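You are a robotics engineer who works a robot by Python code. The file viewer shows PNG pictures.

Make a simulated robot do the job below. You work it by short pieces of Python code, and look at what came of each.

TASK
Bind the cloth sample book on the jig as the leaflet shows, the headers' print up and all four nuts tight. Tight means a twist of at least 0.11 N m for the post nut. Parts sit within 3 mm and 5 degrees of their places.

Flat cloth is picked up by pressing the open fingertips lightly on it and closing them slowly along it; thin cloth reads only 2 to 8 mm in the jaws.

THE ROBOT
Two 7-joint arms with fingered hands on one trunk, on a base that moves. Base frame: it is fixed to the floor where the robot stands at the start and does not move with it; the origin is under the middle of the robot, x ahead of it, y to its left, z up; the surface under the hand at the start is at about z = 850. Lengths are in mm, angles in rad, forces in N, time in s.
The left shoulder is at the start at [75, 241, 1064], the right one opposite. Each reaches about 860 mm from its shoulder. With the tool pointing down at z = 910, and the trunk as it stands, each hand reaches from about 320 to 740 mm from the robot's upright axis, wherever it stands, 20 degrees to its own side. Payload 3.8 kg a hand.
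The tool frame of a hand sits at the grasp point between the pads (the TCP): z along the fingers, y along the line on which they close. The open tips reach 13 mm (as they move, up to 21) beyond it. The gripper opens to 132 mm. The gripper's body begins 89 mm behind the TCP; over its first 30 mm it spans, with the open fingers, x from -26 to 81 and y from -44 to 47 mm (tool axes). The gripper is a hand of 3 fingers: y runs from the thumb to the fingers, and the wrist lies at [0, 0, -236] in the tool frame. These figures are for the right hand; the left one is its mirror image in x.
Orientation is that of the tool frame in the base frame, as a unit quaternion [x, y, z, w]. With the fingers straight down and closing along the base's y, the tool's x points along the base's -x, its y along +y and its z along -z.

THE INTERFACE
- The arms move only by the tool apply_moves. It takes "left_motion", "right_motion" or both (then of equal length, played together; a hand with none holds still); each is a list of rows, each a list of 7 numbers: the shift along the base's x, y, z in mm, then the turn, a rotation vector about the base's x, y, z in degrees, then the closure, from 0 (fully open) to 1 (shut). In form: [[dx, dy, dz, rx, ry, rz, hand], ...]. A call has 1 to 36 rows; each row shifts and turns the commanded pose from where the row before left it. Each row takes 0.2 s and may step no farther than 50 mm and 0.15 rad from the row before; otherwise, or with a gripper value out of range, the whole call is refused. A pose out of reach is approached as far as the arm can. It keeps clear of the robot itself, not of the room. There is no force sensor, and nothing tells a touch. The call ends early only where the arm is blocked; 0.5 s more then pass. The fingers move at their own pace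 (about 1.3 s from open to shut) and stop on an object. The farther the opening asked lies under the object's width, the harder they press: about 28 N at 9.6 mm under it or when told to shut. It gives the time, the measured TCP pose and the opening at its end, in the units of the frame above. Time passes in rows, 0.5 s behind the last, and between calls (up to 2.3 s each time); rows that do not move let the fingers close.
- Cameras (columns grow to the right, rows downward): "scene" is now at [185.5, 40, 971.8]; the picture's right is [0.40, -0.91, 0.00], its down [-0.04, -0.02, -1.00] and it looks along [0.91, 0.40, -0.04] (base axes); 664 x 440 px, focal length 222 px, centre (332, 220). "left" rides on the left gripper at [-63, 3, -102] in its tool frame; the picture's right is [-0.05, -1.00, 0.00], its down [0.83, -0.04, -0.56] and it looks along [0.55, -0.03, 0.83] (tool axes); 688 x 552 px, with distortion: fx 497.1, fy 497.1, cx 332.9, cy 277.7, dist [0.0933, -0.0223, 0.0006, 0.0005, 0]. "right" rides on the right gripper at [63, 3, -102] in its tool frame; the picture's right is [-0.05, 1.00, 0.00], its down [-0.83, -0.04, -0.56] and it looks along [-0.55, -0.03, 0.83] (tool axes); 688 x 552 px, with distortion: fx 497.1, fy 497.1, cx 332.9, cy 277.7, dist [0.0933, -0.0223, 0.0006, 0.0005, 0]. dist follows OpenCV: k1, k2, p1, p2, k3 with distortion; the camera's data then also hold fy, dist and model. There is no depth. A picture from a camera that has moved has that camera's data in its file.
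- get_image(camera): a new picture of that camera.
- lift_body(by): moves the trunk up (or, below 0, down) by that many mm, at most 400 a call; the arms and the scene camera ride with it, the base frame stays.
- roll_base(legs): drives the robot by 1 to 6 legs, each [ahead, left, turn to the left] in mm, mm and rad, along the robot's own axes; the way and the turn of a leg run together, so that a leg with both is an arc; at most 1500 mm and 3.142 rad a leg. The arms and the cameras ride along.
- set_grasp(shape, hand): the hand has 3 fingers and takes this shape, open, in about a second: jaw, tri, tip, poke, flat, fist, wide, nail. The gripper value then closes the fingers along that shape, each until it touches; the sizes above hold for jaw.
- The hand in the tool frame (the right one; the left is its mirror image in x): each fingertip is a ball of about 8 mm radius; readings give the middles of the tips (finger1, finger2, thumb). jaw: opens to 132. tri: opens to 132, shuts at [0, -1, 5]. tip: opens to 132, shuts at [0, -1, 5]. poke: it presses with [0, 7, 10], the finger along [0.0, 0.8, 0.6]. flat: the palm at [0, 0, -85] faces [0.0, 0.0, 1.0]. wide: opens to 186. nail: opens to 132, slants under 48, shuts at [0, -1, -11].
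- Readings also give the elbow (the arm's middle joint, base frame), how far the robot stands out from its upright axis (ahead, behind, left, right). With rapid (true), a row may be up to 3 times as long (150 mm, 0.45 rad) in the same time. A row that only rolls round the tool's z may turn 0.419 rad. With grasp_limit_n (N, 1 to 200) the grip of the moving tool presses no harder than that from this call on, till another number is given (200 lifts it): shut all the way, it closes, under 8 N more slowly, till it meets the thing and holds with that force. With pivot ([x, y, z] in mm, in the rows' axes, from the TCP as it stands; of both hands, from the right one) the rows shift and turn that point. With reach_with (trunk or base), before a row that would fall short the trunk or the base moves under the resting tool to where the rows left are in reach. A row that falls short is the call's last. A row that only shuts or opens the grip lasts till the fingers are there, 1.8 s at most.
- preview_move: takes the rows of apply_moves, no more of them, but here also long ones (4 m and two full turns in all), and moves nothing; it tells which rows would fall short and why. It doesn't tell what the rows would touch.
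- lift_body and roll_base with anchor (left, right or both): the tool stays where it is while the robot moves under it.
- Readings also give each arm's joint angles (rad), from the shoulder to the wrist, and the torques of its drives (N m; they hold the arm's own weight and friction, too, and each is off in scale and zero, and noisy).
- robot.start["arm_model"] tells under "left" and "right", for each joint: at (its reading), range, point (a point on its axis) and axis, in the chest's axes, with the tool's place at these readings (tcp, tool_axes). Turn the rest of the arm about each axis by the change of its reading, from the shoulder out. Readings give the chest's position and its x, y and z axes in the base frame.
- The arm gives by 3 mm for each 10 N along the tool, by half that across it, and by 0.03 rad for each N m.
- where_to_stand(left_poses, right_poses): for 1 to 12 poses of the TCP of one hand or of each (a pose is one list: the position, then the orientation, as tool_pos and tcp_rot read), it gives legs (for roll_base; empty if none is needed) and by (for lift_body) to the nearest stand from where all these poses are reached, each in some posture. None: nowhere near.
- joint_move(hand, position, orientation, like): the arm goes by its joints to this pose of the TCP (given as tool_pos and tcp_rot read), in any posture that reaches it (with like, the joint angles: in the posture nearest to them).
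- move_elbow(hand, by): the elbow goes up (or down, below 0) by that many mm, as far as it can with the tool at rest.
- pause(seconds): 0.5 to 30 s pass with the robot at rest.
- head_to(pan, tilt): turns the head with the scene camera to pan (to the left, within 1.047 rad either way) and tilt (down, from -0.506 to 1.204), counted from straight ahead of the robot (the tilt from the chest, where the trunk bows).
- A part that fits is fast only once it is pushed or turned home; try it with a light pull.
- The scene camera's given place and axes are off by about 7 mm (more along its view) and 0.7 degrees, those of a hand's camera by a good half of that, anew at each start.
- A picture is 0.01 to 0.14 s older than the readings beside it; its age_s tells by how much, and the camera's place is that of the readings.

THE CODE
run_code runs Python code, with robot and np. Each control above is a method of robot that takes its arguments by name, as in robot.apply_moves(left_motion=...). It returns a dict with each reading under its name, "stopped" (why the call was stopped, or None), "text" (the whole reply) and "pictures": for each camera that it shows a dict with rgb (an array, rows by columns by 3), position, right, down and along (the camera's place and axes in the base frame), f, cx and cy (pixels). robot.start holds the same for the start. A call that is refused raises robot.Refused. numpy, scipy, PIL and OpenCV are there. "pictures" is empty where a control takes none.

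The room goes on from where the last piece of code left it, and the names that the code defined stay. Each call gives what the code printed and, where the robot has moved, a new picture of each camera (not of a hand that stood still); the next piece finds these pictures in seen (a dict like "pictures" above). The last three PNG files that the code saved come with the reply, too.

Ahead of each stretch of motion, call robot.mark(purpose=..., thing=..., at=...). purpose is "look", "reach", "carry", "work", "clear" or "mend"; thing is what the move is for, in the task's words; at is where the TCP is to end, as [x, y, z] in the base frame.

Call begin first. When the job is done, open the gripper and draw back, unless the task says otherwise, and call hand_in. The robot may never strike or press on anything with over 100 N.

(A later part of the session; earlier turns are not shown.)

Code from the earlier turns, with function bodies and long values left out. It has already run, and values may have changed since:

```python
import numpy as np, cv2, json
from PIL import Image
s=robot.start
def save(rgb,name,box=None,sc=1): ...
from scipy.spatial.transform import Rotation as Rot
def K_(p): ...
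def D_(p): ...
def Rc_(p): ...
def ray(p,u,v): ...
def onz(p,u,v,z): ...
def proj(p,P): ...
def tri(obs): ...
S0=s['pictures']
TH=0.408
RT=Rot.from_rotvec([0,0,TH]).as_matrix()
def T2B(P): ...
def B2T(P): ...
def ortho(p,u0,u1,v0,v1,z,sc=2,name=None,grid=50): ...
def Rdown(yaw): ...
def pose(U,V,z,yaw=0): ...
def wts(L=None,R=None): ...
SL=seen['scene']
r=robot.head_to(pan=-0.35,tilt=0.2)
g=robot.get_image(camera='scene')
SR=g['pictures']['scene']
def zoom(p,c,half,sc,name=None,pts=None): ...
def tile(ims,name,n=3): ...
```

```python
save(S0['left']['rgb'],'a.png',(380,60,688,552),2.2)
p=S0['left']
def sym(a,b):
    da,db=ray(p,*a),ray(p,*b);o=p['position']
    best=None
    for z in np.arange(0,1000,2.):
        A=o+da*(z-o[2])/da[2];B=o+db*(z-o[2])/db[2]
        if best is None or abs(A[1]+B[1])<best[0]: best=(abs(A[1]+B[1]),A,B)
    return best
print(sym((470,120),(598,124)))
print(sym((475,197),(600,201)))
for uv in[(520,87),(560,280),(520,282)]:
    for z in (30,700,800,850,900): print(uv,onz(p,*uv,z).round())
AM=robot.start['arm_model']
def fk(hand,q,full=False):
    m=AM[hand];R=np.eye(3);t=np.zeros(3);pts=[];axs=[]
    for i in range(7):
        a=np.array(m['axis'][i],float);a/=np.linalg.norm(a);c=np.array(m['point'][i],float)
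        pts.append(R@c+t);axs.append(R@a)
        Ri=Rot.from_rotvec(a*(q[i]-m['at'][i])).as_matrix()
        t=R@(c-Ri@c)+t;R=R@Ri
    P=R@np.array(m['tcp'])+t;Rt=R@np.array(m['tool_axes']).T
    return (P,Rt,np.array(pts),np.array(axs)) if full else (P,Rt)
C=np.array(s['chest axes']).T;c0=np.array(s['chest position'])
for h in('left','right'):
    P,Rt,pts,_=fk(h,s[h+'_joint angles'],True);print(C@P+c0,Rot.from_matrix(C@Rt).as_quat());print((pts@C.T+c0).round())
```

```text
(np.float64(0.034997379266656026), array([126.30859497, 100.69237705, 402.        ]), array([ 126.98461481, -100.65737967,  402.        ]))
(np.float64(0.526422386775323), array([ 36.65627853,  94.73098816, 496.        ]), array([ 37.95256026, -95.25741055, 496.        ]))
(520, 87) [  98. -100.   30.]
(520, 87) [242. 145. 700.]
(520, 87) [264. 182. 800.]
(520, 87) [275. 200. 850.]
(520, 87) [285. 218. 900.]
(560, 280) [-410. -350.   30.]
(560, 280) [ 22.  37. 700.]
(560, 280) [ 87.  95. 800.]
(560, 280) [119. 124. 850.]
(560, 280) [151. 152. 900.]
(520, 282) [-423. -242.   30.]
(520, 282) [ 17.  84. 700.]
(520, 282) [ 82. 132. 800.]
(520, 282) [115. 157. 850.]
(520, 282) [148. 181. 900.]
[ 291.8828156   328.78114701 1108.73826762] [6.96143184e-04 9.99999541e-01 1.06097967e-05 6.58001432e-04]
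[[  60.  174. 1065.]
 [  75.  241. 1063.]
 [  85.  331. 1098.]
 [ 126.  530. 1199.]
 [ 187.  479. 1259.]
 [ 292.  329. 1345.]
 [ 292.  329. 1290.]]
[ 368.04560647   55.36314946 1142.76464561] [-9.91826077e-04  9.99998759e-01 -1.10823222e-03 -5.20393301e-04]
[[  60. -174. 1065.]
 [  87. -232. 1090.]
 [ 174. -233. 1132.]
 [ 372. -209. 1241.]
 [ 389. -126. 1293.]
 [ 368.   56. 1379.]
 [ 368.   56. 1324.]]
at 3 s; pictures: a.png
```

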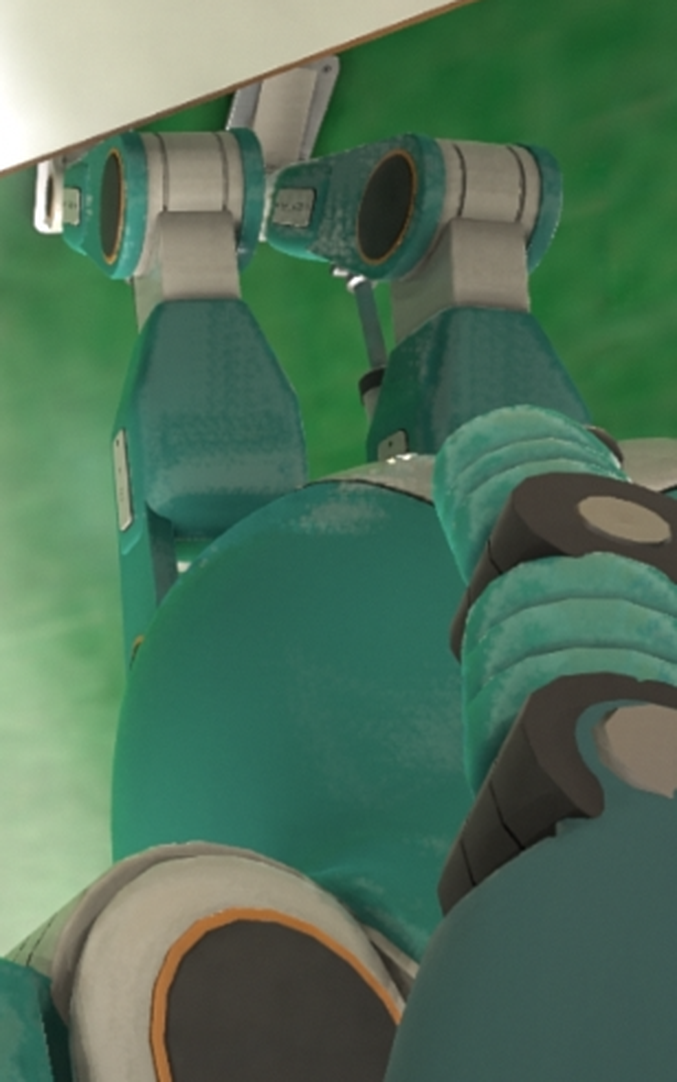

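```python
LOG=[]
def snap(r,cams,tag=''):
    out={}
    for c in cams:
        p=r['pictures'].get(c) if r.get('pictures') else None
        if p is None: p=robot.get_image(camera=c)['pictures'][c]
        p=dict(p);p['cam']=c;p['tag']=tag;p['rd']={k:v for k,v in r.items() if k not in('pictures','text')};p['id']=len(LOG);LOG.append(p);out[c]=p
    return out
S0=snap(s,['scene','left','right'],'start')
def show(r,hands=('left','right')):
    for h in hands:
        R=Rot.from_quat(r[h+'_tcp_rot']); d=(R*Rdown(0).inv()).as_rotvec()@RT
        print(h,'UVz',B2T(r[h+'_tool_pos']).round(1),'rot',np.degrees(d).round(2),'w',r[h+'_grip_width'],'tips',r[h+'_fingertips'],'q',r[h+'_joint angles'],'elb',B2T(r[h+'_elbow']).round())
    print('base',B2T(list(r['robot x, y, heading'][:2])+[0]).round(1),r['robot x, y, heading'][2],'chest',B2T(r['chest position']).round(1),'t',r['clock'],'stopped',r['stopped'])
robot.mark(purpose="reach",thing="posts on the bench",at=list(T2B([190+292,329,1108])))
d=190;a=TH/2
r=robot.roll_base(legs=[[d*np.cos(a)/0.993,d*np.sin(a)/0.993,TH]])
print(r['text'])
r=robot.head_to(pan=0.0,tilt=0.3)
show(r);P1=snap(r,['scene','left','right'],'stand1')
```

```text
clock: 5.0
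left_tool_pos: [313.0, 493.3, 1108.8]
left_tcp_rot: [-0.2, 0.98, 0.0, 0.0]
left_grip_width: 131.7
left_shape: jaw
left_fingertips: [[-11.3, 74.5, 5.6], [12.3, 74.0, 4.3], [-0.5, -75.2, 3.9]]
left_joint angles: [0.798, 1.976, 0.503, 2.079, -0.775, 2.009, -0.611]
left_joint torques: [4.32, 9.44, 3.21, -2.93, -0.04, -0.03, 0.0]
left_elbow: [82.0, 611.8, 1201.5]
right_tool_pos: [490.7, 271.2, 1143.7]
right_tcp_rot: [-0.2, 0.98, 0.0, 0.0]
right_grip_width: 132.2
right_shape: jaw
right_fingertips: [[11.6, 73.6, 4.8], [-12.5, 74.6, 5.0], [0.2, -75.2, 4.0]]
right_joint angles: [2.461, 0.548, -0.941, 1.491, 2.028, -2.011, 0.115]
right_joint torques: [14.8, 4.54, 4.7, -1.92, 0.05, 0.01, -0.27]
right_elbow: [598.0, 27.9, 1240.3]
trunk travel left (down, up): [-375.0, 107.0]
robot x, y, heading: [177.2, 73.9, 0.403]
stands out: [447.0, 280.0, 604.0, 297.0]
chest position: [211.7, 94.0, 1074.5]
chest axes: [[0.8212, 0.3499, -0.4508], [-0.3921, 0.9199, -0.0003], [0.4146, 0.177, 0.8926]]
head pan, tilt: [-0.351, 0.199]
left UVz [ 482.8  328.5 1109.2] rot [ 0.    0.   -0.31] w 131.7 tips [[-11.3, 74.5, 5.6], [12.3, 74.0, 4.3], [-0.5, -75.2, 3.9]] q [0.798, 1.976, 0.503, 2.079, -0.775, 2.009, -0.611] elb [ 318.  529. 1201.]
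right UVz [ 557.9   54.1 1144. ] rot [ 0.    0.   -0.31] w 132.2 tips [[11.6, 73.6, 4.8], [-12.5, 74.6, 5.0], [0.2, -75.2, 4.0]] q [2.461, 0.548, -0.941, 1.491, 2.03, -2.011, 0.113] elb [ 560. -212. 1240.]
base [192.3  -2.4   0. ] 0.403 chest [ 231.4    2.1 1074.5] t 6.2 stopped None
at 6 s; pictures: scene, right, left
```

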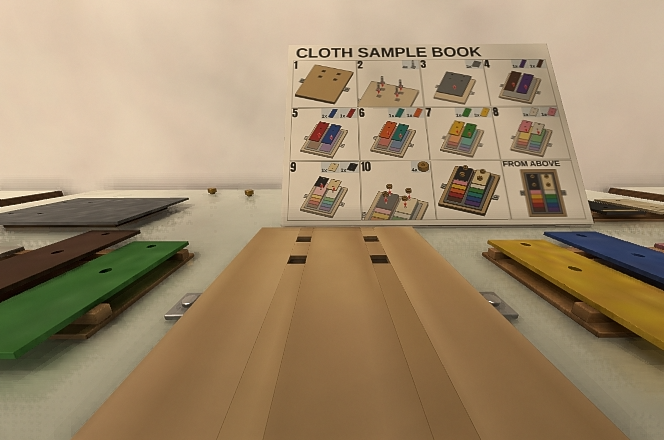

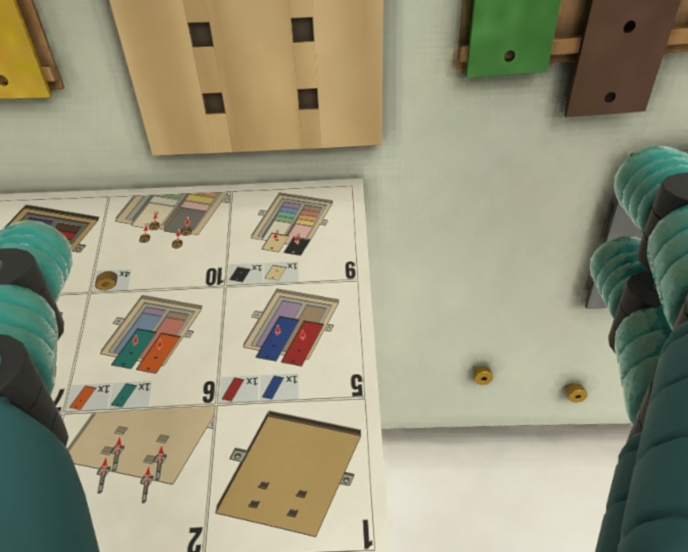

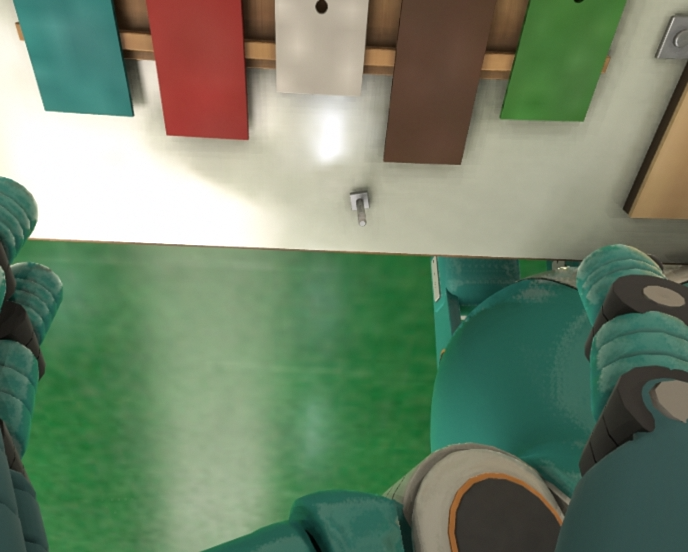

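```python
save(P1['scene']['rgb'],'a.png',(275,35,595,230),4.5)
ortho(P1['right'],480,1050,-250,400,855,1.8,'b.png');
save(P1['right']['rgb'][::-1,::-1],'c.png',(280,0,688,380),3)
print(B2T(onz(P1['right'],483,376,858)),B2T(onz(P1['right'],576,393,858)), B2T(onz(P1['right'],500,426,850)))
print(tri([(P1['right'],483,376),(P1['scene'],249.5,192)]),tri([(P1['right'],576,393),(P1['scene'],212,190)]))
print(B2T(tri([(S0['scene'],447,157.5),(SL,637.5,86),(SR,233,116),(P1['scene'],547,42)])[0]))
print(B2T(tri([(S0['scene'],297,158),(SL,403,111),(P1['scene'],288,44)])[0]))
print(B2T(tri([(P1['right'],363,178),(P1['scene'],280,225)])[0]))
```

```text
[890.25749944 196.51983917 858.        ] [919.45628865 297.27751377 858.        ] [980.23356288 226.90431285 850.        ]
(array([744.52515525, 531.09352368, 856.16570847]), [array([-5. ,  1.5]), array([-2.5,  0.2])]) (array([731.55681389, 635.98764535, 856.11699555]), [array([-5.1,  1.6]), array([-2.5,  0.1])])
[ 823.53132061 -357.25028173 1118.43672929]
[ 843.65482516   71.44060776 1123.60249989]
[660.41602465  70.04826112 853.78782226]
at 6 s; pictures: a.png, b.png, c.png
```

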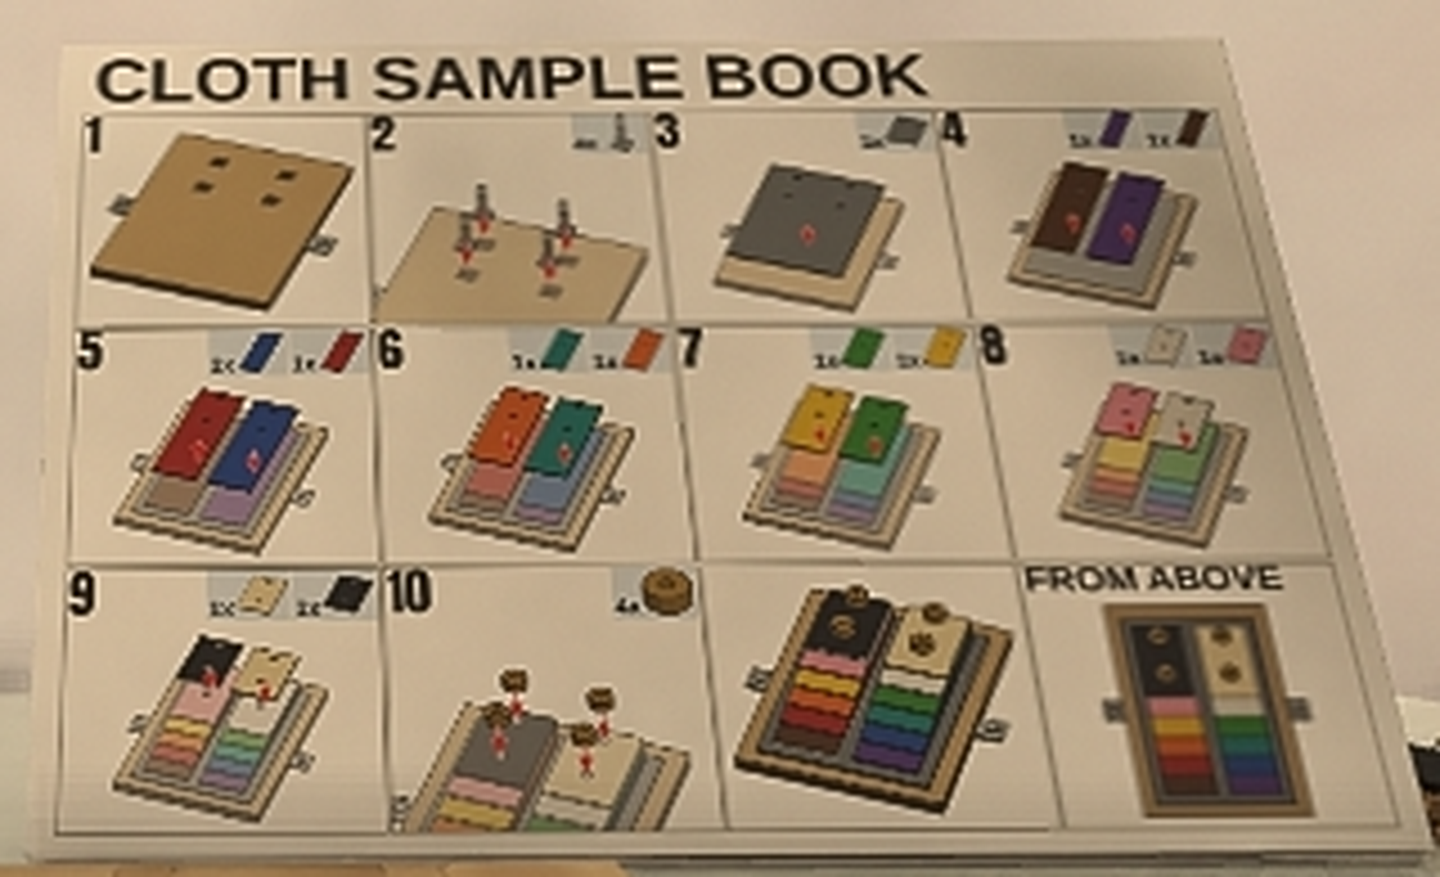

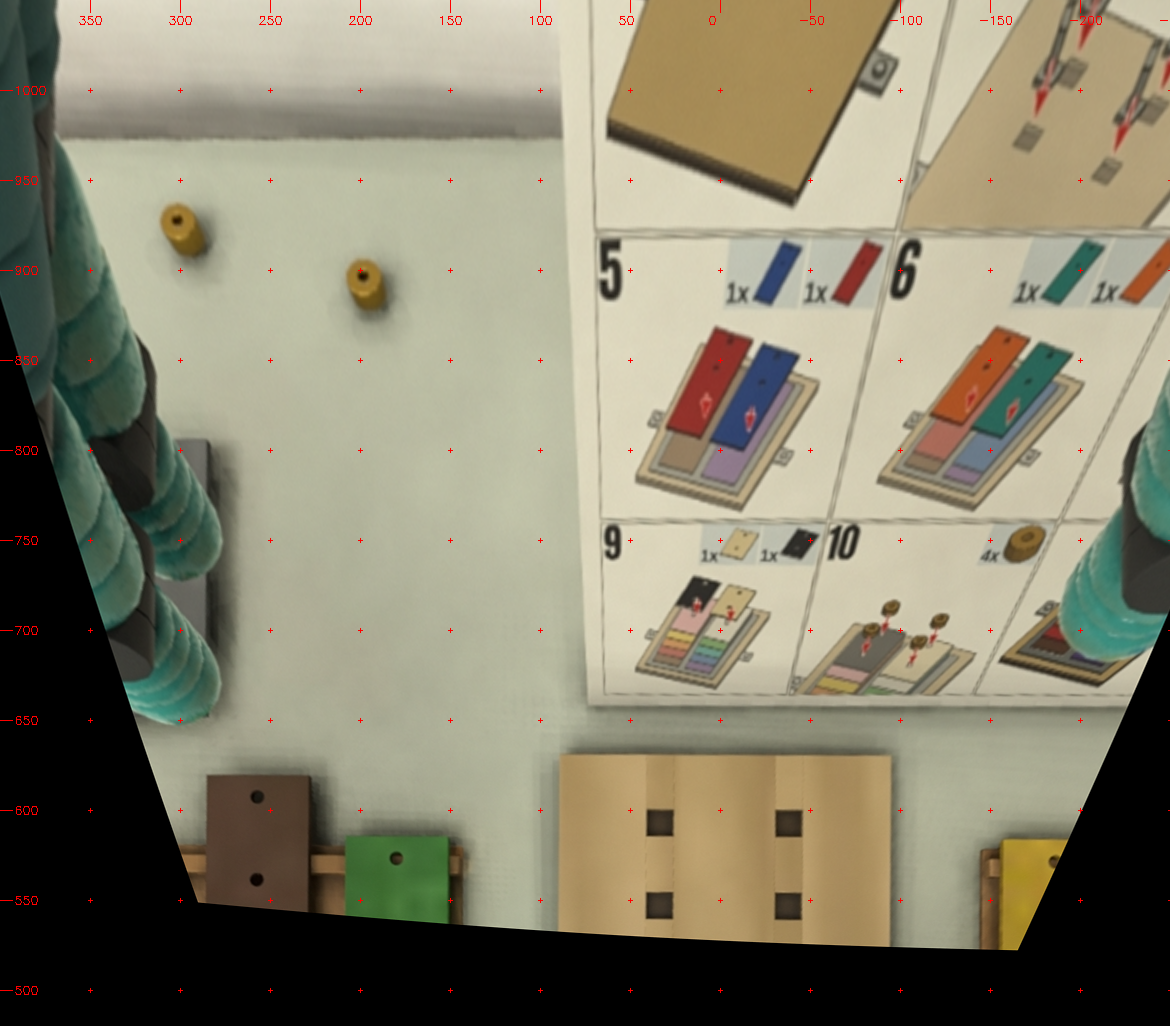

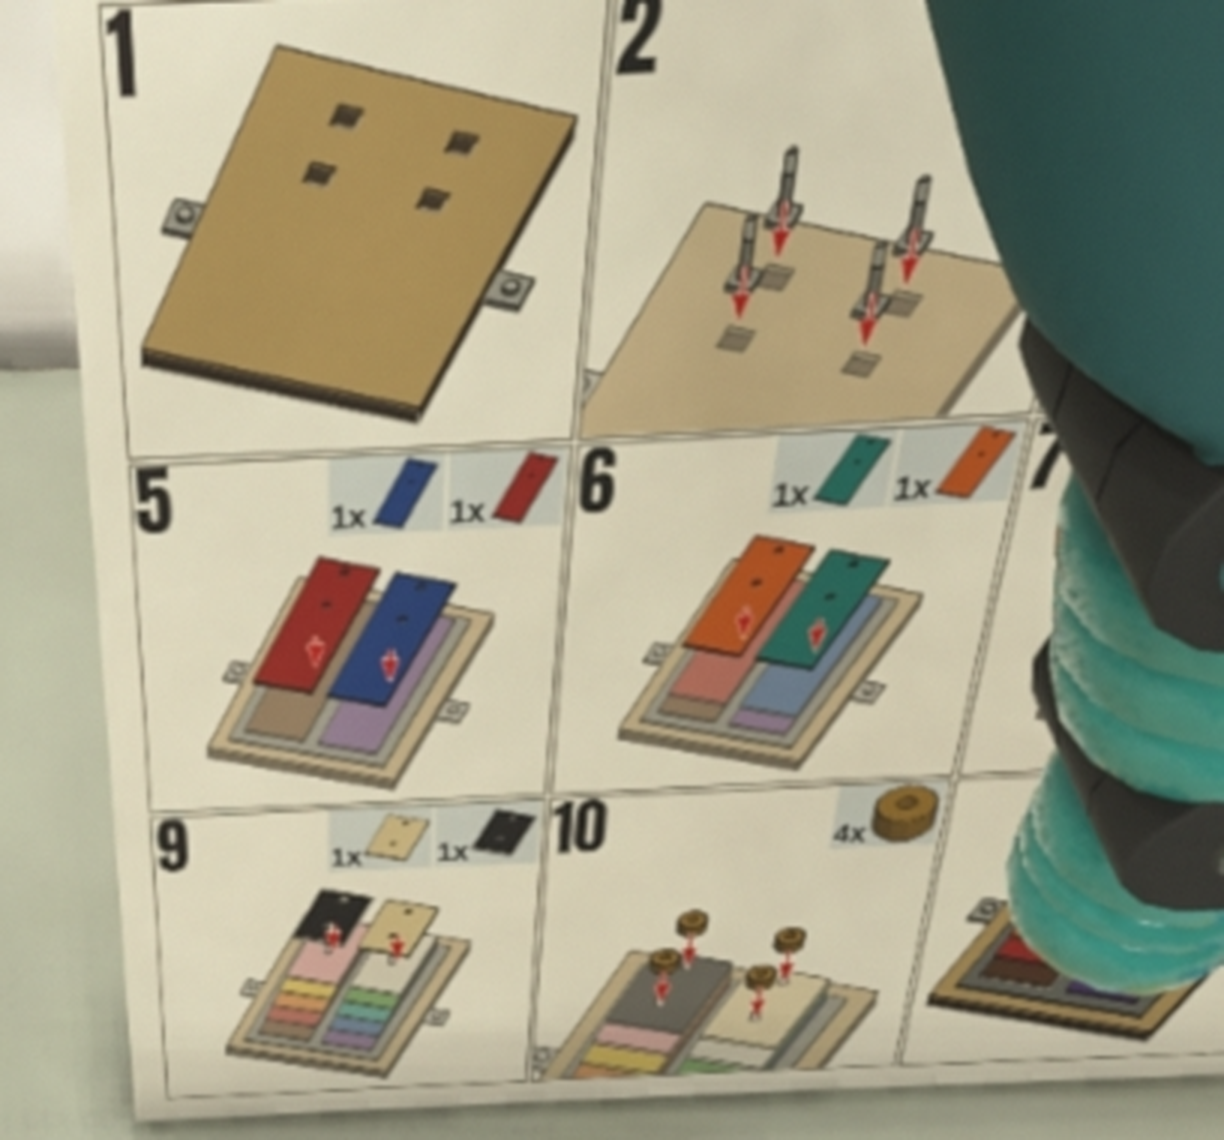

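```python
tile([zoom(SL,(330,360),70,4),zoom(S0['scene'],(326,40),70,4),zoom(SR,(390,65),70,4),zoom(SL,(148,50),70,4)],'a.png',2)
ortho(S0['right'],650,1050,-700,-300,855,2,'b.png');
print(B2T(tri([(S0['scene'],385,14),(SR,391,64)])[0]))
def Rtool(zdir,xhint):
    z=T2B(zdir);z=z/np.linalg.norm(z);x=T2B(xhint);x=x-z*(x@z);x/=np.linalg.norm(x)
    return Rot.from_matrix(np.array([x,np.cross(z,x),z]).T)
from scipy.optimize import least_squares
def ik(hand,P,R,q0,rd,wq=0.02):
    C=np.array(rd['chest axes']).T;c0=np.array(rd['chest position'])
    Pc=C.T@(np.array(P)-c0);Rc=C.T@R.as_matrix()
    rg=np.array(AM[hand]['range']);q0=np.clip(q0,rg[:,0]+1e-3,rg[:,1]-1e-3)
    def f(q):
        p,Rt=fk(hand,q)
        return np.r_[(p-Pc)/100,Rot.from_matrix(Rt@Rc.T).as_rotvec()*2,wq*(q-q0)]
    o=least_squares(f,q0,bounds=(rg[:,0],rg[:,1]))
    p,Rt,pts,_=fk(hand,o.x,True)
    return o.x,np.linalg.norm(o.fun[:3])*100,np.degrees(np.linalg.norm(o.fun[3:6])/2),B2T(pts@C.T+c0)
from scipy.spatial.transform import Slerp
from scipy.interpolate import CubicSpline,PchipInterpolator
def mkrows(P0,R0,g0,wps,step=40,astep=0.12,n=None,ease=True):
    # wps: list of (UVz, Rotation or None, closure or None); smooth path through them
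    Ps=[np.array(P0,float)];Rs=[R0];gs=[g0]
    for w in wps:
        Ps.append(T2B(w[0]));Rs.append(w[1] if w[1] is not None else Rs[-1]);gs.append(w[2] if len(w)>2 and w[2] is not None else gs[-1])
    Ps=np.array(Ps);L=[0]
    for i in range(1,len(Ps)):
        st=wps[i-1][3] if len(wps[i-1])>3 else step
        L.append(L[-1]+max(np.linalg.norm(Ps[i]-Ps[i-1])/st,(Rs[i]*Rs[i-1].inv()).magnitude()/astep,0.3))
    L=np.array(L);fP=PchipInterpolator(L,B2T(Ps));sl=Slerp(L,Rot.concatenate(Rs))
    N=n or int(np.ceil(L[-1]+(1 if ease and L[-1]>2 else 0)))
    while True:
        w=np.ones(N)
        if ease and N>3: w[0]=w[-1]=0.5
        t=np.r_[0,np.cumsum(w)]/w.sum()*L[-1];t[-1]=L[-1]
        P=T2B(fP(t));R=sl(t);g=np.interp(t,L,gs)
        rows=[list(map(float,np.r_[P[i+1]-P[i],np.degrees((R[i+1]*R[i].inv()).as_rotvec()),g[i+1]])) for i in range(N)]
        a=np.array(rows)
        if np.linalg.norm(a[:,:3],axis=1).max()<49.5 and np.linalg.norm(a[:,3:6],axis=1).max()<8.5: return rows,P,R
        N+=1
rd=r
CMD={h:[np.array(r[h+'_tool_pos']),Rot.from_quat(r[h+'_tcp_rot']),0.] for h in('left','right')}
Rl=Rtool([0.30,0.25,-0.92],[0,-1,0])
rows,P,R=mkrows(*CMD['right'],[((600,-250,1150),Rtool([0.25,0.1,-0.92],[-1,-0.8,0]),0),((740,-450,1090),Rtool([0.3,0.2,-0.92],[-0.3,-1,0]),0),((870,-450,1010),Rl,0)])
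q=np.array(r['right_joint angles'])
for i in range(0,len(P),2):
    q,e,ea,pts=ik('right',P[i],R[i],q,rd);print(i,B2T(P[i]).round(),q.round(2),round(e,1),round(ea,1),pts[3].round(),pts[5].round())
print(len(rows));print(robot.preview_move(right_motion=rows)['text'])
```

```text
[105.84266166 -19.8613372  909.00273397]
0 [ 558.   54. 1144.] [ 2.46  0.56 -0.94  1.5   2.03 -2.01  0.12] 0.0 0.0 [ 560. -211. 1243.] [ 558.   54. 1380.]
2 [ 560.  -10. 1147.] [ 2.43  0.75 -0.92  1.69  2.07 -2.01 -0.02] 0.0 0.0 [ 557. -275. 1243.] [ 547.  -11. 1383.]
4 [ 568.  -91. 1149.] [ 2.38  1.01 -0.88  1.87  2.1  -2.01 -0.29] 0.0 0.0 [ 535. -357. 1236.] [ 538.  -97. 1383.]
6 [ 581. -168. 1150.] [ 2.29  1.26 -0.8   1.96  2.08 -2.01 -0.64] 0.0 0.0 [ 497. -429. 1218.] [ 535. -181. 1381.]
8 [ 598. -240. 1150.] [ 2.15  1.49 -0.71  1.97  2.04 -1.98 -1.07] 0.0 0.0 [ 447. -484. 1196.] [ 538. -264. 1377.]
10 [ 624. -318. 1144.] [ 2.01  1.69 -0.7   1.86  1.99 -1.91 -1.59] 0.0 0.0 [ 395. -517. 1183.] [ 558. -348. 1369.]
12 [ 669. -398. 1124.] [ 1.89  1.77 -0.75  1.65  1.92 -1.81 -2.13] 0.0 0.0 [ 373. -527. 1176.] [ 600. -435. 1347.]
14 [ 723. -446. 1099.] [ 1.83  1.69 -0.79  1.39  1.84 -1.76 -2.55] 0.0 0.0 [ 397. -522. 1164.] [ 651. -492. 1319.]
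16 [ 781. -450. 1067.] [ 1.84  1.53 -0.83  1.17  1.76 -1.71 -2.82] 0.0 0.0 [ 443. -502. 1149.] [ 709. -502. 1286.]
18 [ 851. -450. 1022.] [ 1.78  1.33 -0.74  0.97  1.58 -1.64 -3.  ] 9.2 4.1 [ 491. -473. 1120.] [ 765. -493. 1238.]
19
right hand would fall short: row 18, 19 (row 18: joint 7 at its end (1 is at the shoulder); short by 31.0 mm and 0.052 rad; another posture of the arm reaches the last pose; with reach_with the robot looks for a place from which the rows are in reach)
right fingertips at the last pose, as now bent (base frame): [[918.0, -104.0, 979.0], [907.0, -84.0, 985.0], [1042.0, -38.0, 1029.0]]
at 6 s; pictures: scene, a.png, b.png
```

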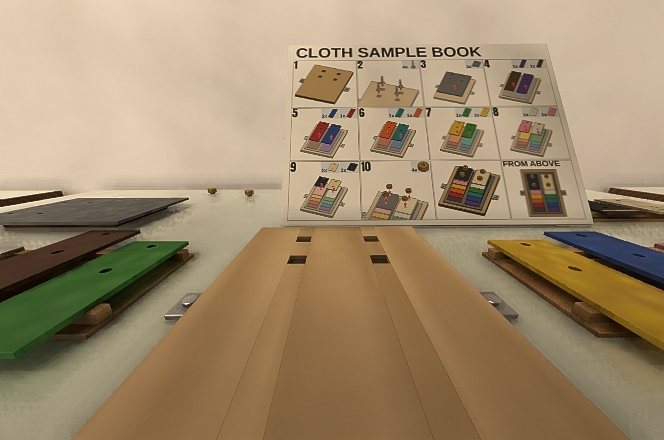

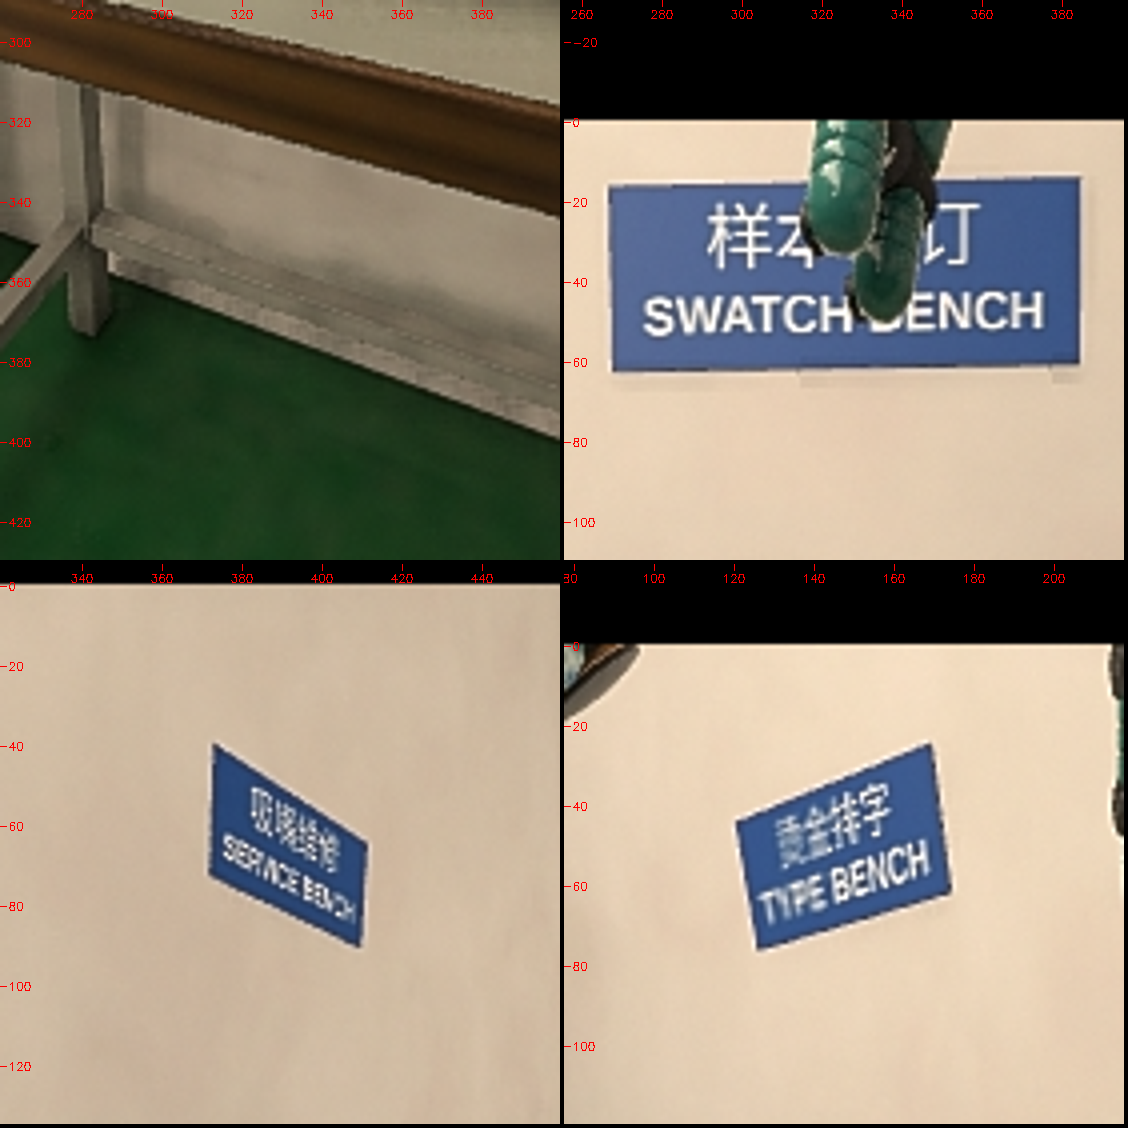

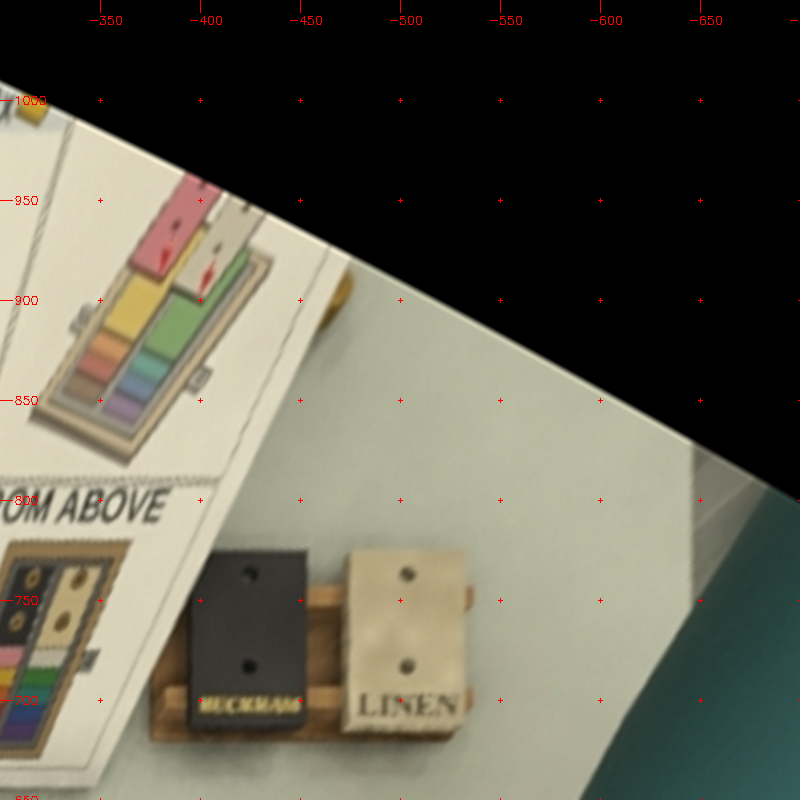

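```python
print('wall',B2T(onz(SL,300,362.5,0)),B2T(onz(SL,398,398,0)))
print(B2T(tri([(S0['scene'],268,62),(SL,373,3)])[0]))
def camof(h,P,R):
    sg=1 if h=='right' else -1
    M=R.as_matrix();p0=S0[h]
    right=np.array([-0.0534,0.9986*sg,0]);al=np.array([-0.555*sg,-0.0295,0.8313]);dn=np.cross(al,right)
    return dict(position=P+M@np.array([63*sg,3,-102]),right=M@right,down=M@dn,along=M@al,f=497.1,fy=497.1,cx=332.9,cy=277.7,dist=p0['dist'])
def sim(h,wps,every=2,rd_=None,pv=True,**kw):
    rd_=rd_ or rd
    rows,P,R=mkrows(*CMD[h],wps,**kw);q=np.array(rd_[h+'_joint angles'])
    for i in range(len(P)):
        q,e,ea,pts=ik(h,P[i],R[i],q,rd_)
        if i%every==0 or i==len(P)-1: print(i,B2T(P[i]).round(),q.round(2),round(e,1),round(ea,1),'elb',pts[3].round(),'wr',pts[5].round())
    if pv: print(robot.preview_move(**{h+'_motion':rows[:36]})['text'])
    return rows,P,R
Rl=Rtool([0.22,0.36,-0.9],[-0.55,-1,0])
wps=[((600,-250,1150),Rtool([0.2,0.1,-0.92],[-1,-0.5,0]),0),((740,-450,1090),Rtool([0.25,0.25,-0.92],[-0.7,-1,0]),0),((875,-445,1020),Rl,0)]
rows,P,R=sim('right',wps,3)
c=camof('right',P[-1],R[-1]);print(B2T(c['position']),B2T(c['along']))
for V in(-460,-350,-200,-50,100): print(V,proj(c,T2B([[880,V,855],[940,V,855]])).round())
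print(B2T(P[-1]+R[-1].apply([[28,-84,13],[-28,-84,13],[28,84,13],[-28,84,13],[-28,84,-138],[90,0,-100]])).round())
```

```text
wall [1029.36134345  532.71501015    0.        ] [1029.77913296   40.2185843     0.        ]
[1058.14640102  213.28705721 1533.71829843]
0 [ 558.   54. 1144.] [ 2.46  0.56 -0.94  1.5   2.03 -2.01  0.12] 0.0 0.0 elb [ 560. -211. 1243.] wr [ 558.   54. 1380.]
3 [ 563.  -51. 1148.] [ 2.39  0.88 -0.89  1.78  2.1  -2.01 -0.07] 0.0 0.0 elb [ 550. -318. 1238.] wr [ 546.  -56. 1384.]
6 [ 581. -168. 1150.] [ 2.29  1.26 -0.82  1.93  2.1  -2.01 -0.5 ] 0.0 0.0 elb [ 498. -428. 1218.] wr [ 544. -183. 1383.]
9 [ 608. -277. 1149.] [ 2.1   1.57 -0.71  1.89  2.04 -1.98 -1.08] 0.0 0.0 elb [ 427. -499. 1190.] wr [ 556. -306. 1378.]
12 [ 668. -397. 1124.] [ 1.89  1.74 -0.75  1.59  1.94 -1.86 -1.84] 0.0 0.0 elb [ 382. -525. 1174.] wr [ 610. -442. 1349.]
15 [ 750. -450. 1085.] [ 1.85  1.57 -0.8   1.18  1.82 -1.8  -2.36] 0.0 0.0 elb [ 432. -507. 1155.] wr [ 691. -513. 1305.]
18 [ 855. -447. 1031.] [ 2.1   1.07 -0.97  0.22  1.62 -1.78 -2.92] 0.7 0.2 elb [ 547. -391. 1166.] wr [ 800. -529. 1245.]
19 [ 875. -445. 1020.] [ 2.1   1.05 -1.05  0.19  1.7  -1.71 -2.95] 7.2 2.4 elb [ 553. -383. 1161.] wr [ 807. -523. 1231.]
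right hand would fall short: row 19 (row 19: the arm is stretched; short by 25.0 mm and 0.017 rad; no clear posture reaches the last pose from here; it does with the base 100.0 mm ahead and 0.0 to the left; it does with the tool turned by [-0.017, -0.244, -0.105] rad about the base axes; with reach_with the robot looks for a place from which the rows are in reach)
right fingertips at the last pose, as now bent (base frame): [[905.0, -63.0, 1008.0], [906.0, -42.0, 1019.0], [1054.0, -67.0, 1018.0]]
[ 822.80076537 -530.76626869 1085.58496061] [ 0.4476517   0.7297158  -0.51679565]
-460 [[ 301. -121.]
 [ 188.  -32.]]
-350 [[416.  91.]
 [324. 136.]]
-200 [[495. 230.]
 [421. 253.]]
-50 [[540. 308.]
 [478. 322.]]
100 [[569. 358.]
 [517. 367.]]
[[ 939. -503.  998.]
 [ 963. -458. 1022.]
 [ 792. -422.  995.]
 [ 816. -377. 1018.]
 [ 783. -432. 1155.]
 [ 814. -553. 1072.]]
at 6 s; pictures: scene
```

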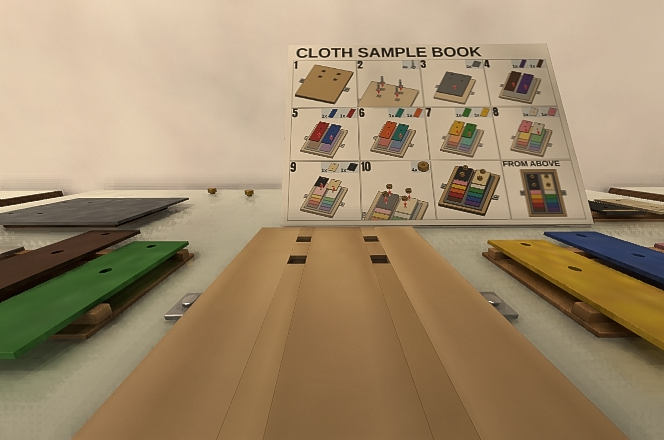

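```python
Rl=Rtool([0.33,0.22,-0.9],[-0.5,-1,0])
wps=[((600,-250,1150),Rtool([0.2,0.1,-0.92],[-1,-0.5,0]),0),((730,-460,1090),Rtool([0.27,0.18,-0.92],[-0.7,-1,0]),0),((860,-475,1020),Rl,0)]
rows,P,R=mkrows(*CMD['right'],wps)
pv=robot.preview_move(right_motion=rows)['text'];print(pv)
def go(h,wps,**kw):
    global rd
    extra={k:kw.pop(k) for k in list(kw) if k in('grasp_limit_n','reach_with')}
    rows,P,R=mkrows(*CMD[h],wps,**kw)
    for i in range(0,len(rows),36):
        r=robot.apply_moves(**{h+'_motion':rows[i:i+36]},**extra)
        if r['stopped'] or 'short' in r['text']: print('!!',r['text'].split('\n')[-3:],r['stopped']);break
    CMD[h]=[P[-1],R[-1],rows[-1][6]];rd=r
    err(r,h);return r
def err(r,h):
    e=B2T(np.array(r[h+'_tool_pos'])-CMD[h][0]);a=np.degrees(B2T((Rot.from_quat(r[h+'_tcp_rot'])*CMD[h][1].inv()).as_rotvec()))
    print(h,'at',B2T(r[h+'_tool_pos']).round(1),'err',e.round(1),a.round(2),'w',r[h+'_grip_width'],'q',r[h+'_joint angles'],'t',r['clock'])
if 'short' not in pv:
    robot.mark(purpose="look",thing="posts behind the leaflet",at=list(P[-1]))
    r=go('right',wps);print(r['text']);P2=snap(r,['right','scene'],'look')
```

```text
every row is in reach
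right fingertips at the last pose, as now bent (base frame): [[906.0, -101.0, 995.0], [906.0, -78.0, 1003.0], [1051.0, -98.0, 1032.0]]
right at [ 859.5 -473.8 1020.6] err [-0.5  1.2  0.6] [0.1  0.28 0.34] w 132.2 q [2.019, 1.304, -1.18, 0.679, 1.817, -1.555, -2.843] t 10.5
clock: 10.5
left_tool_pos: [312.7, 493.0, 1109.3]
left_tcp_rot: [-0.2, 0.98, 0.0, 0.0]
left_grip_width: 131.7
left_shape: jaw
left_fingertips: [[-11.3, 74.5, 5.6], [12.3, 74.0, 4.3], [-0.5, -75.2, 3.9]]
left_joint angles: [0.799, 1.979, 0.504, 2.075, -0.773, 2.011, -0.611]
left_joint torques: [4.61, 8.7, 3.03, -2.94, -0.07, -0.06, 0.02]
left_elbow: [81.4, 613.5, 1197.0]
right_tool_pos: [977.0, -93.9, 1020.6]
right_tcp_rot: [-0.688, 0.696, 0.047, 0.199]
right_grip_width: 132.2
right_shape: jaw
right_fingertips: [[11.6, 73.6, 4.8], [-12.5, 74.6, 5.0], [0.2, -75.2, 4.0]]
right_joint angles: [2.019, 1.304, -1.18, 0.679, 1.817, -1.555, -2.843]
right_joint torques: [14.21, 4.46, 3.38, 0.2, 0.17, 0.37, -0.24]
right_elbow: [643.9, -216.2, 1150.7]
right joints allow a turn about the tool's z of: [5.76, -0.175]
trunk travel left (down, up): [-375.0, 107.0]
robot x, y, heading: [177.5, 74.1, 0.403]
stands out: [755.0, 280.0, 604.0, 579.0]
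chest position: [212.1, 92.1, 1074.0]
chest axes: [[0.8205, 0.35, -0.452], [-0.3924, 0.9198, 0.0], [0.4157, 0.1773, 0.892]]
head pan, tilt: [0.0, 0.3]
at 10 s; pictures: scene, right
```

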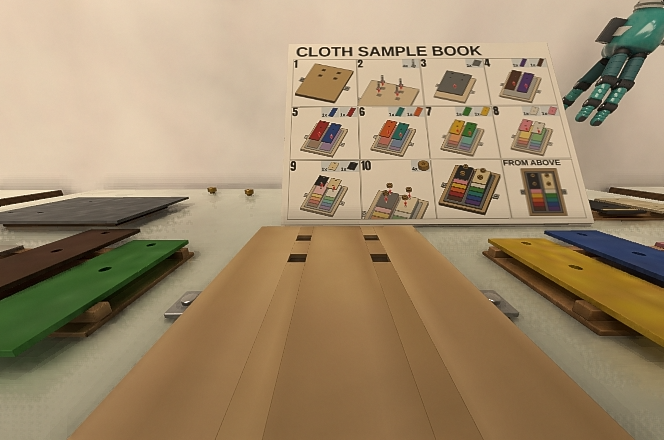

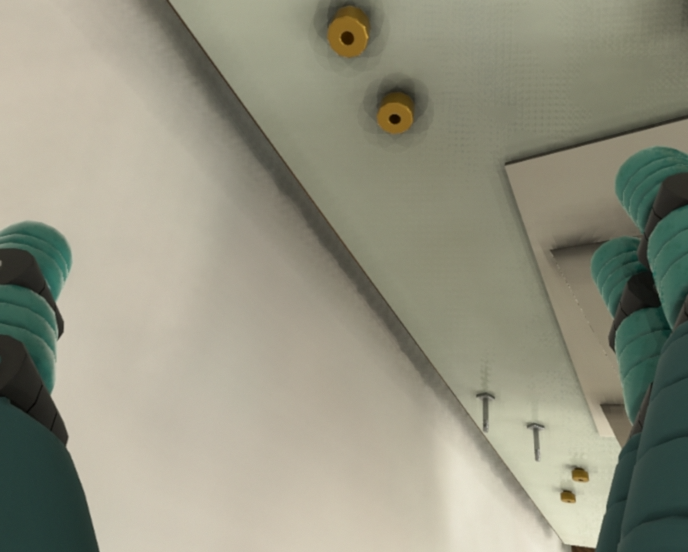

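```python
p=P2['right']
tile([zoom(p,(510,425),50,7),zoom(p,(590,450),50,7),zoom(p,(370,75),70,5),zoom(p,(570,220),70,5)],'a.png',2)
ortho(p,650,1050,-550,400,851,1.5,'b.png');
for n,uv,z in[('postA',(485.5,396),852),('postB',(535.5,426),852),('nut',(347.5,38),862),('nut',(395,118),862),('nutL1',(580,476),857),('nutL2',(568,497),857),('base',(505,164),852),('base',(600,435),852),('fin',(552,250),853),('fin',(602,405),853),('edge',(167,0),850),('edge',(563,545),850)]:
    print(n,B2T(onz(p,*uv,z)).round(1))
```

```text
postA [948.5 -38.5 852. ]
postB [915.1  41.1 852. ]
nut [ 898.9 -455.3  862. ]
nut [ 895.  -406.8  862. ]
nutL1 [893.4 189.4 857. ]
nutL2 [923.6 285.8 857. ]
base [ 852.  -348.3  852. ]
base [854.1  62.2 852. ]
fin [ 841.6 -265.7  853. ]
fin [842.3 -17.7 853. ]
edge [ 980.4 -502.1  850. ]
edge [989.8 627.2 850. ]
at 10 s; pictures: a.png, b.png
```

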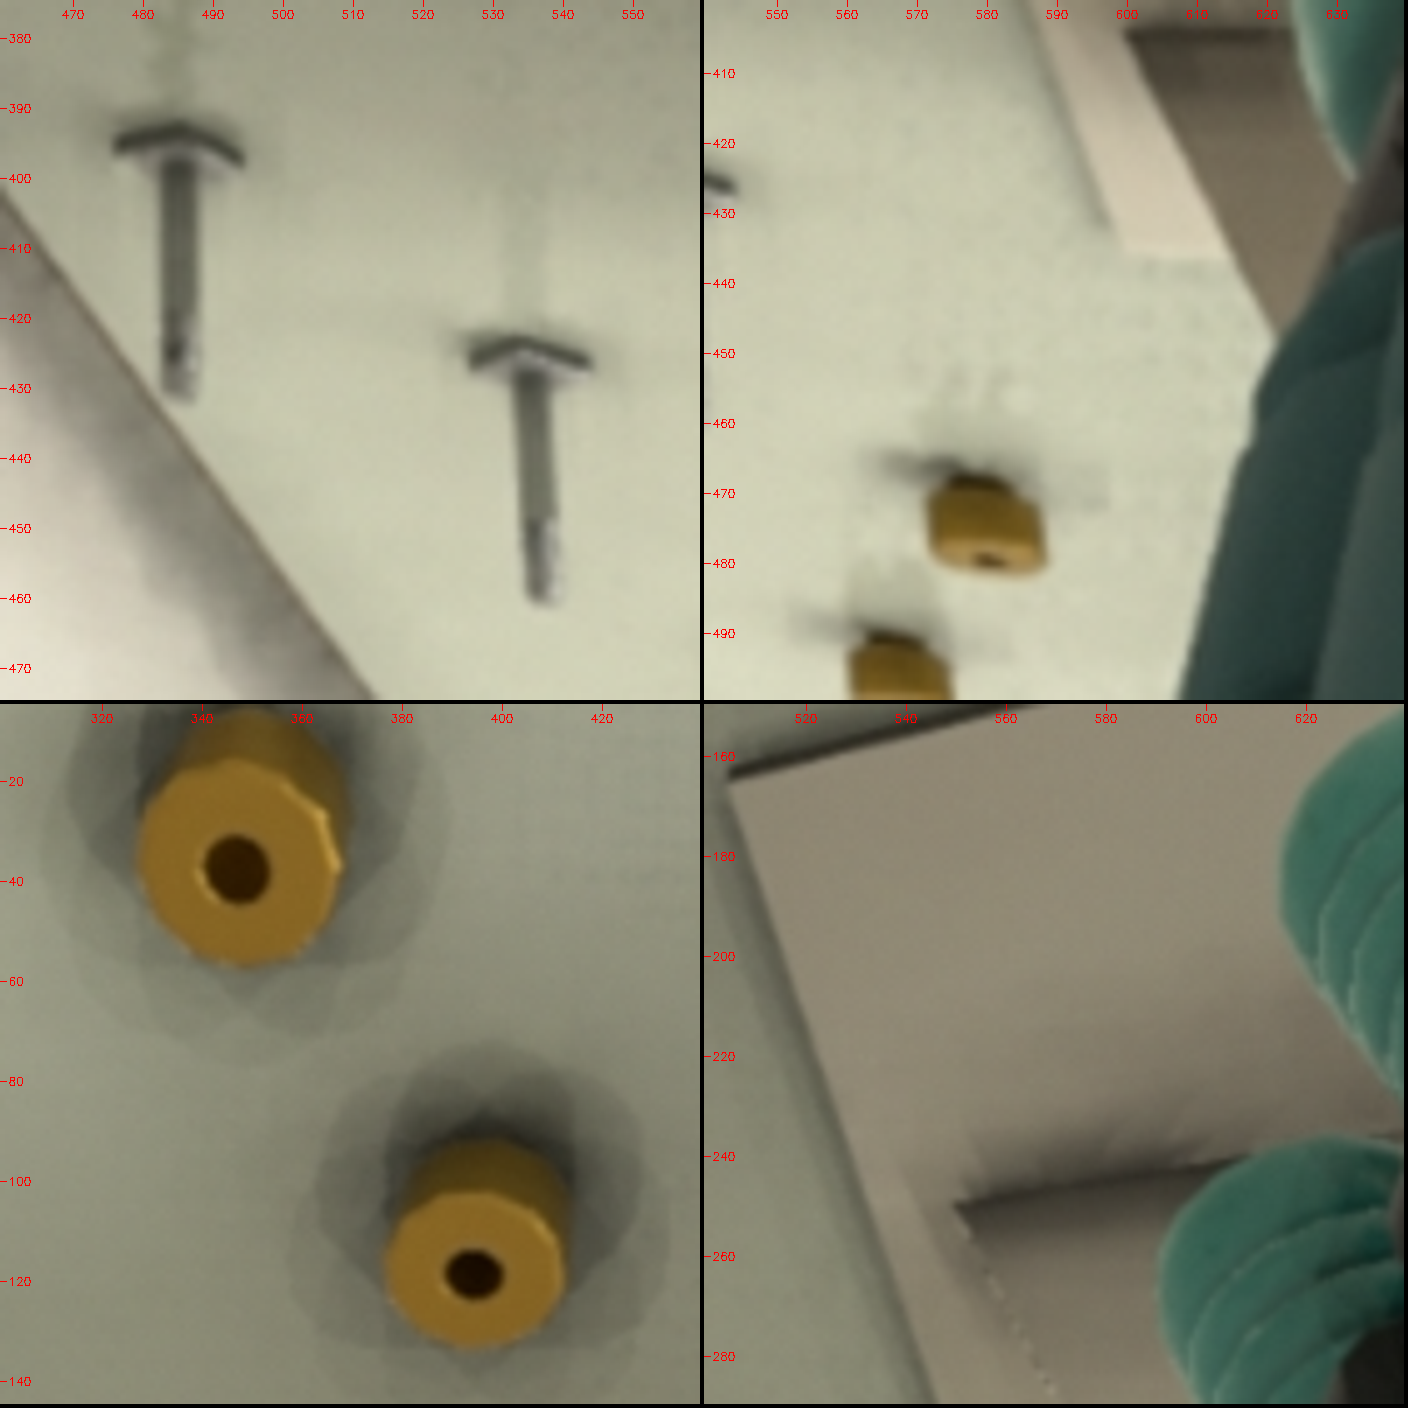

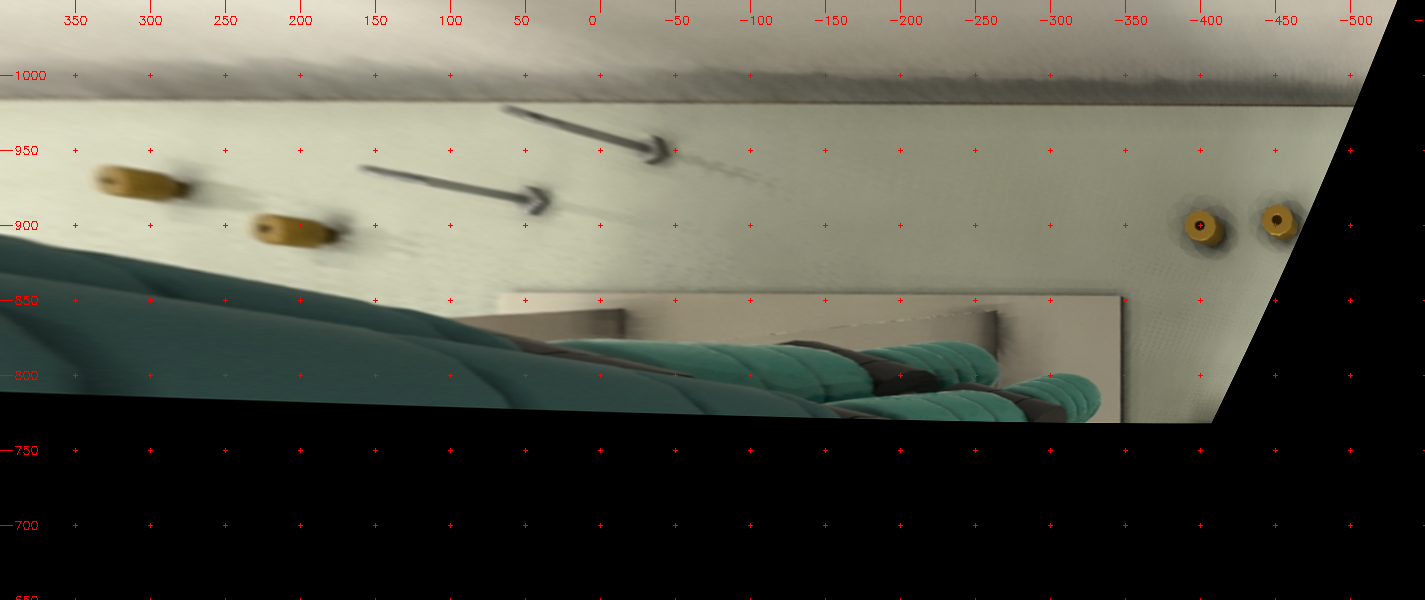

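```python
robot.mark(purpose="reach",thing="post behind the leaflet",at=list(T2B([914,45,880])))
r=robot.set_grasp(shape='tip',hand='left');print(r['text']);rd=r
P3=snap(r,['left','scene'],'tip')
save(P2['scene']['rgb'],'a.png',(540,0,664,140),6)
```

```text
clock: 11.4
left_tool_pos: [312.8, 493.1, 1109.1]
left_tcp_rot: [-0.2, 0.98, 0.0, 0.0]
left_grip_width: 131.7
left_shape: tip
left_fingertips: [[-11.3, 74.5, 5.6], [12.3, 74.0, 4.3], [-0.5, -75.2, 3.9]]
left_joint angles: [0.799, 1.977, 0.504, 2.075, -0.773, 2.011, -0.611]
left_joint torques: [4.77, 8.96, 3.07, -2.7, -0.05, -0.01, -0.02]
left_elbow: [81.4, 613.5, 1197.0]
right_tool_pos: [977.0, -94.1, 1020.6]
right_tcp_rot: [-0.687, 0.697, 0.045, 0.2]
right_grip_width: 132.2
right_shape: jaw
right_fingertips: [[11.6, 73.6, 4.8], [-12.5, 74.6, 5.0], [0.2, -75.2, 4.0]]
right_joint angles: [2.018, 1.307, -1.18, 0.686, 1.815, -1.552, -2.838]
right_joint torques: [14.64, 3.94, 4.14, -0.24, 0.24, 0.27, -0.24]
right_elbow: [642.2, -218.2, 1151.3]
trunk travel left (down, up): [-375.0, 107.0]
robot x, y, heading: [177.5, 74.1, 0.403]
stands out: [754.0, 280.0, 604.0, 579.0]
chest position: [212.2, 92.2, 1073.9]
chest axes: [[0.8204, 0.3501, -0.4521], [-0.3925, 0.9198, 0.0], [0.4158, 0.1774, 0.892]]
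head pan, tilt: [0.0, 0.3]
at 11 s; pictures: scene, a.png
```

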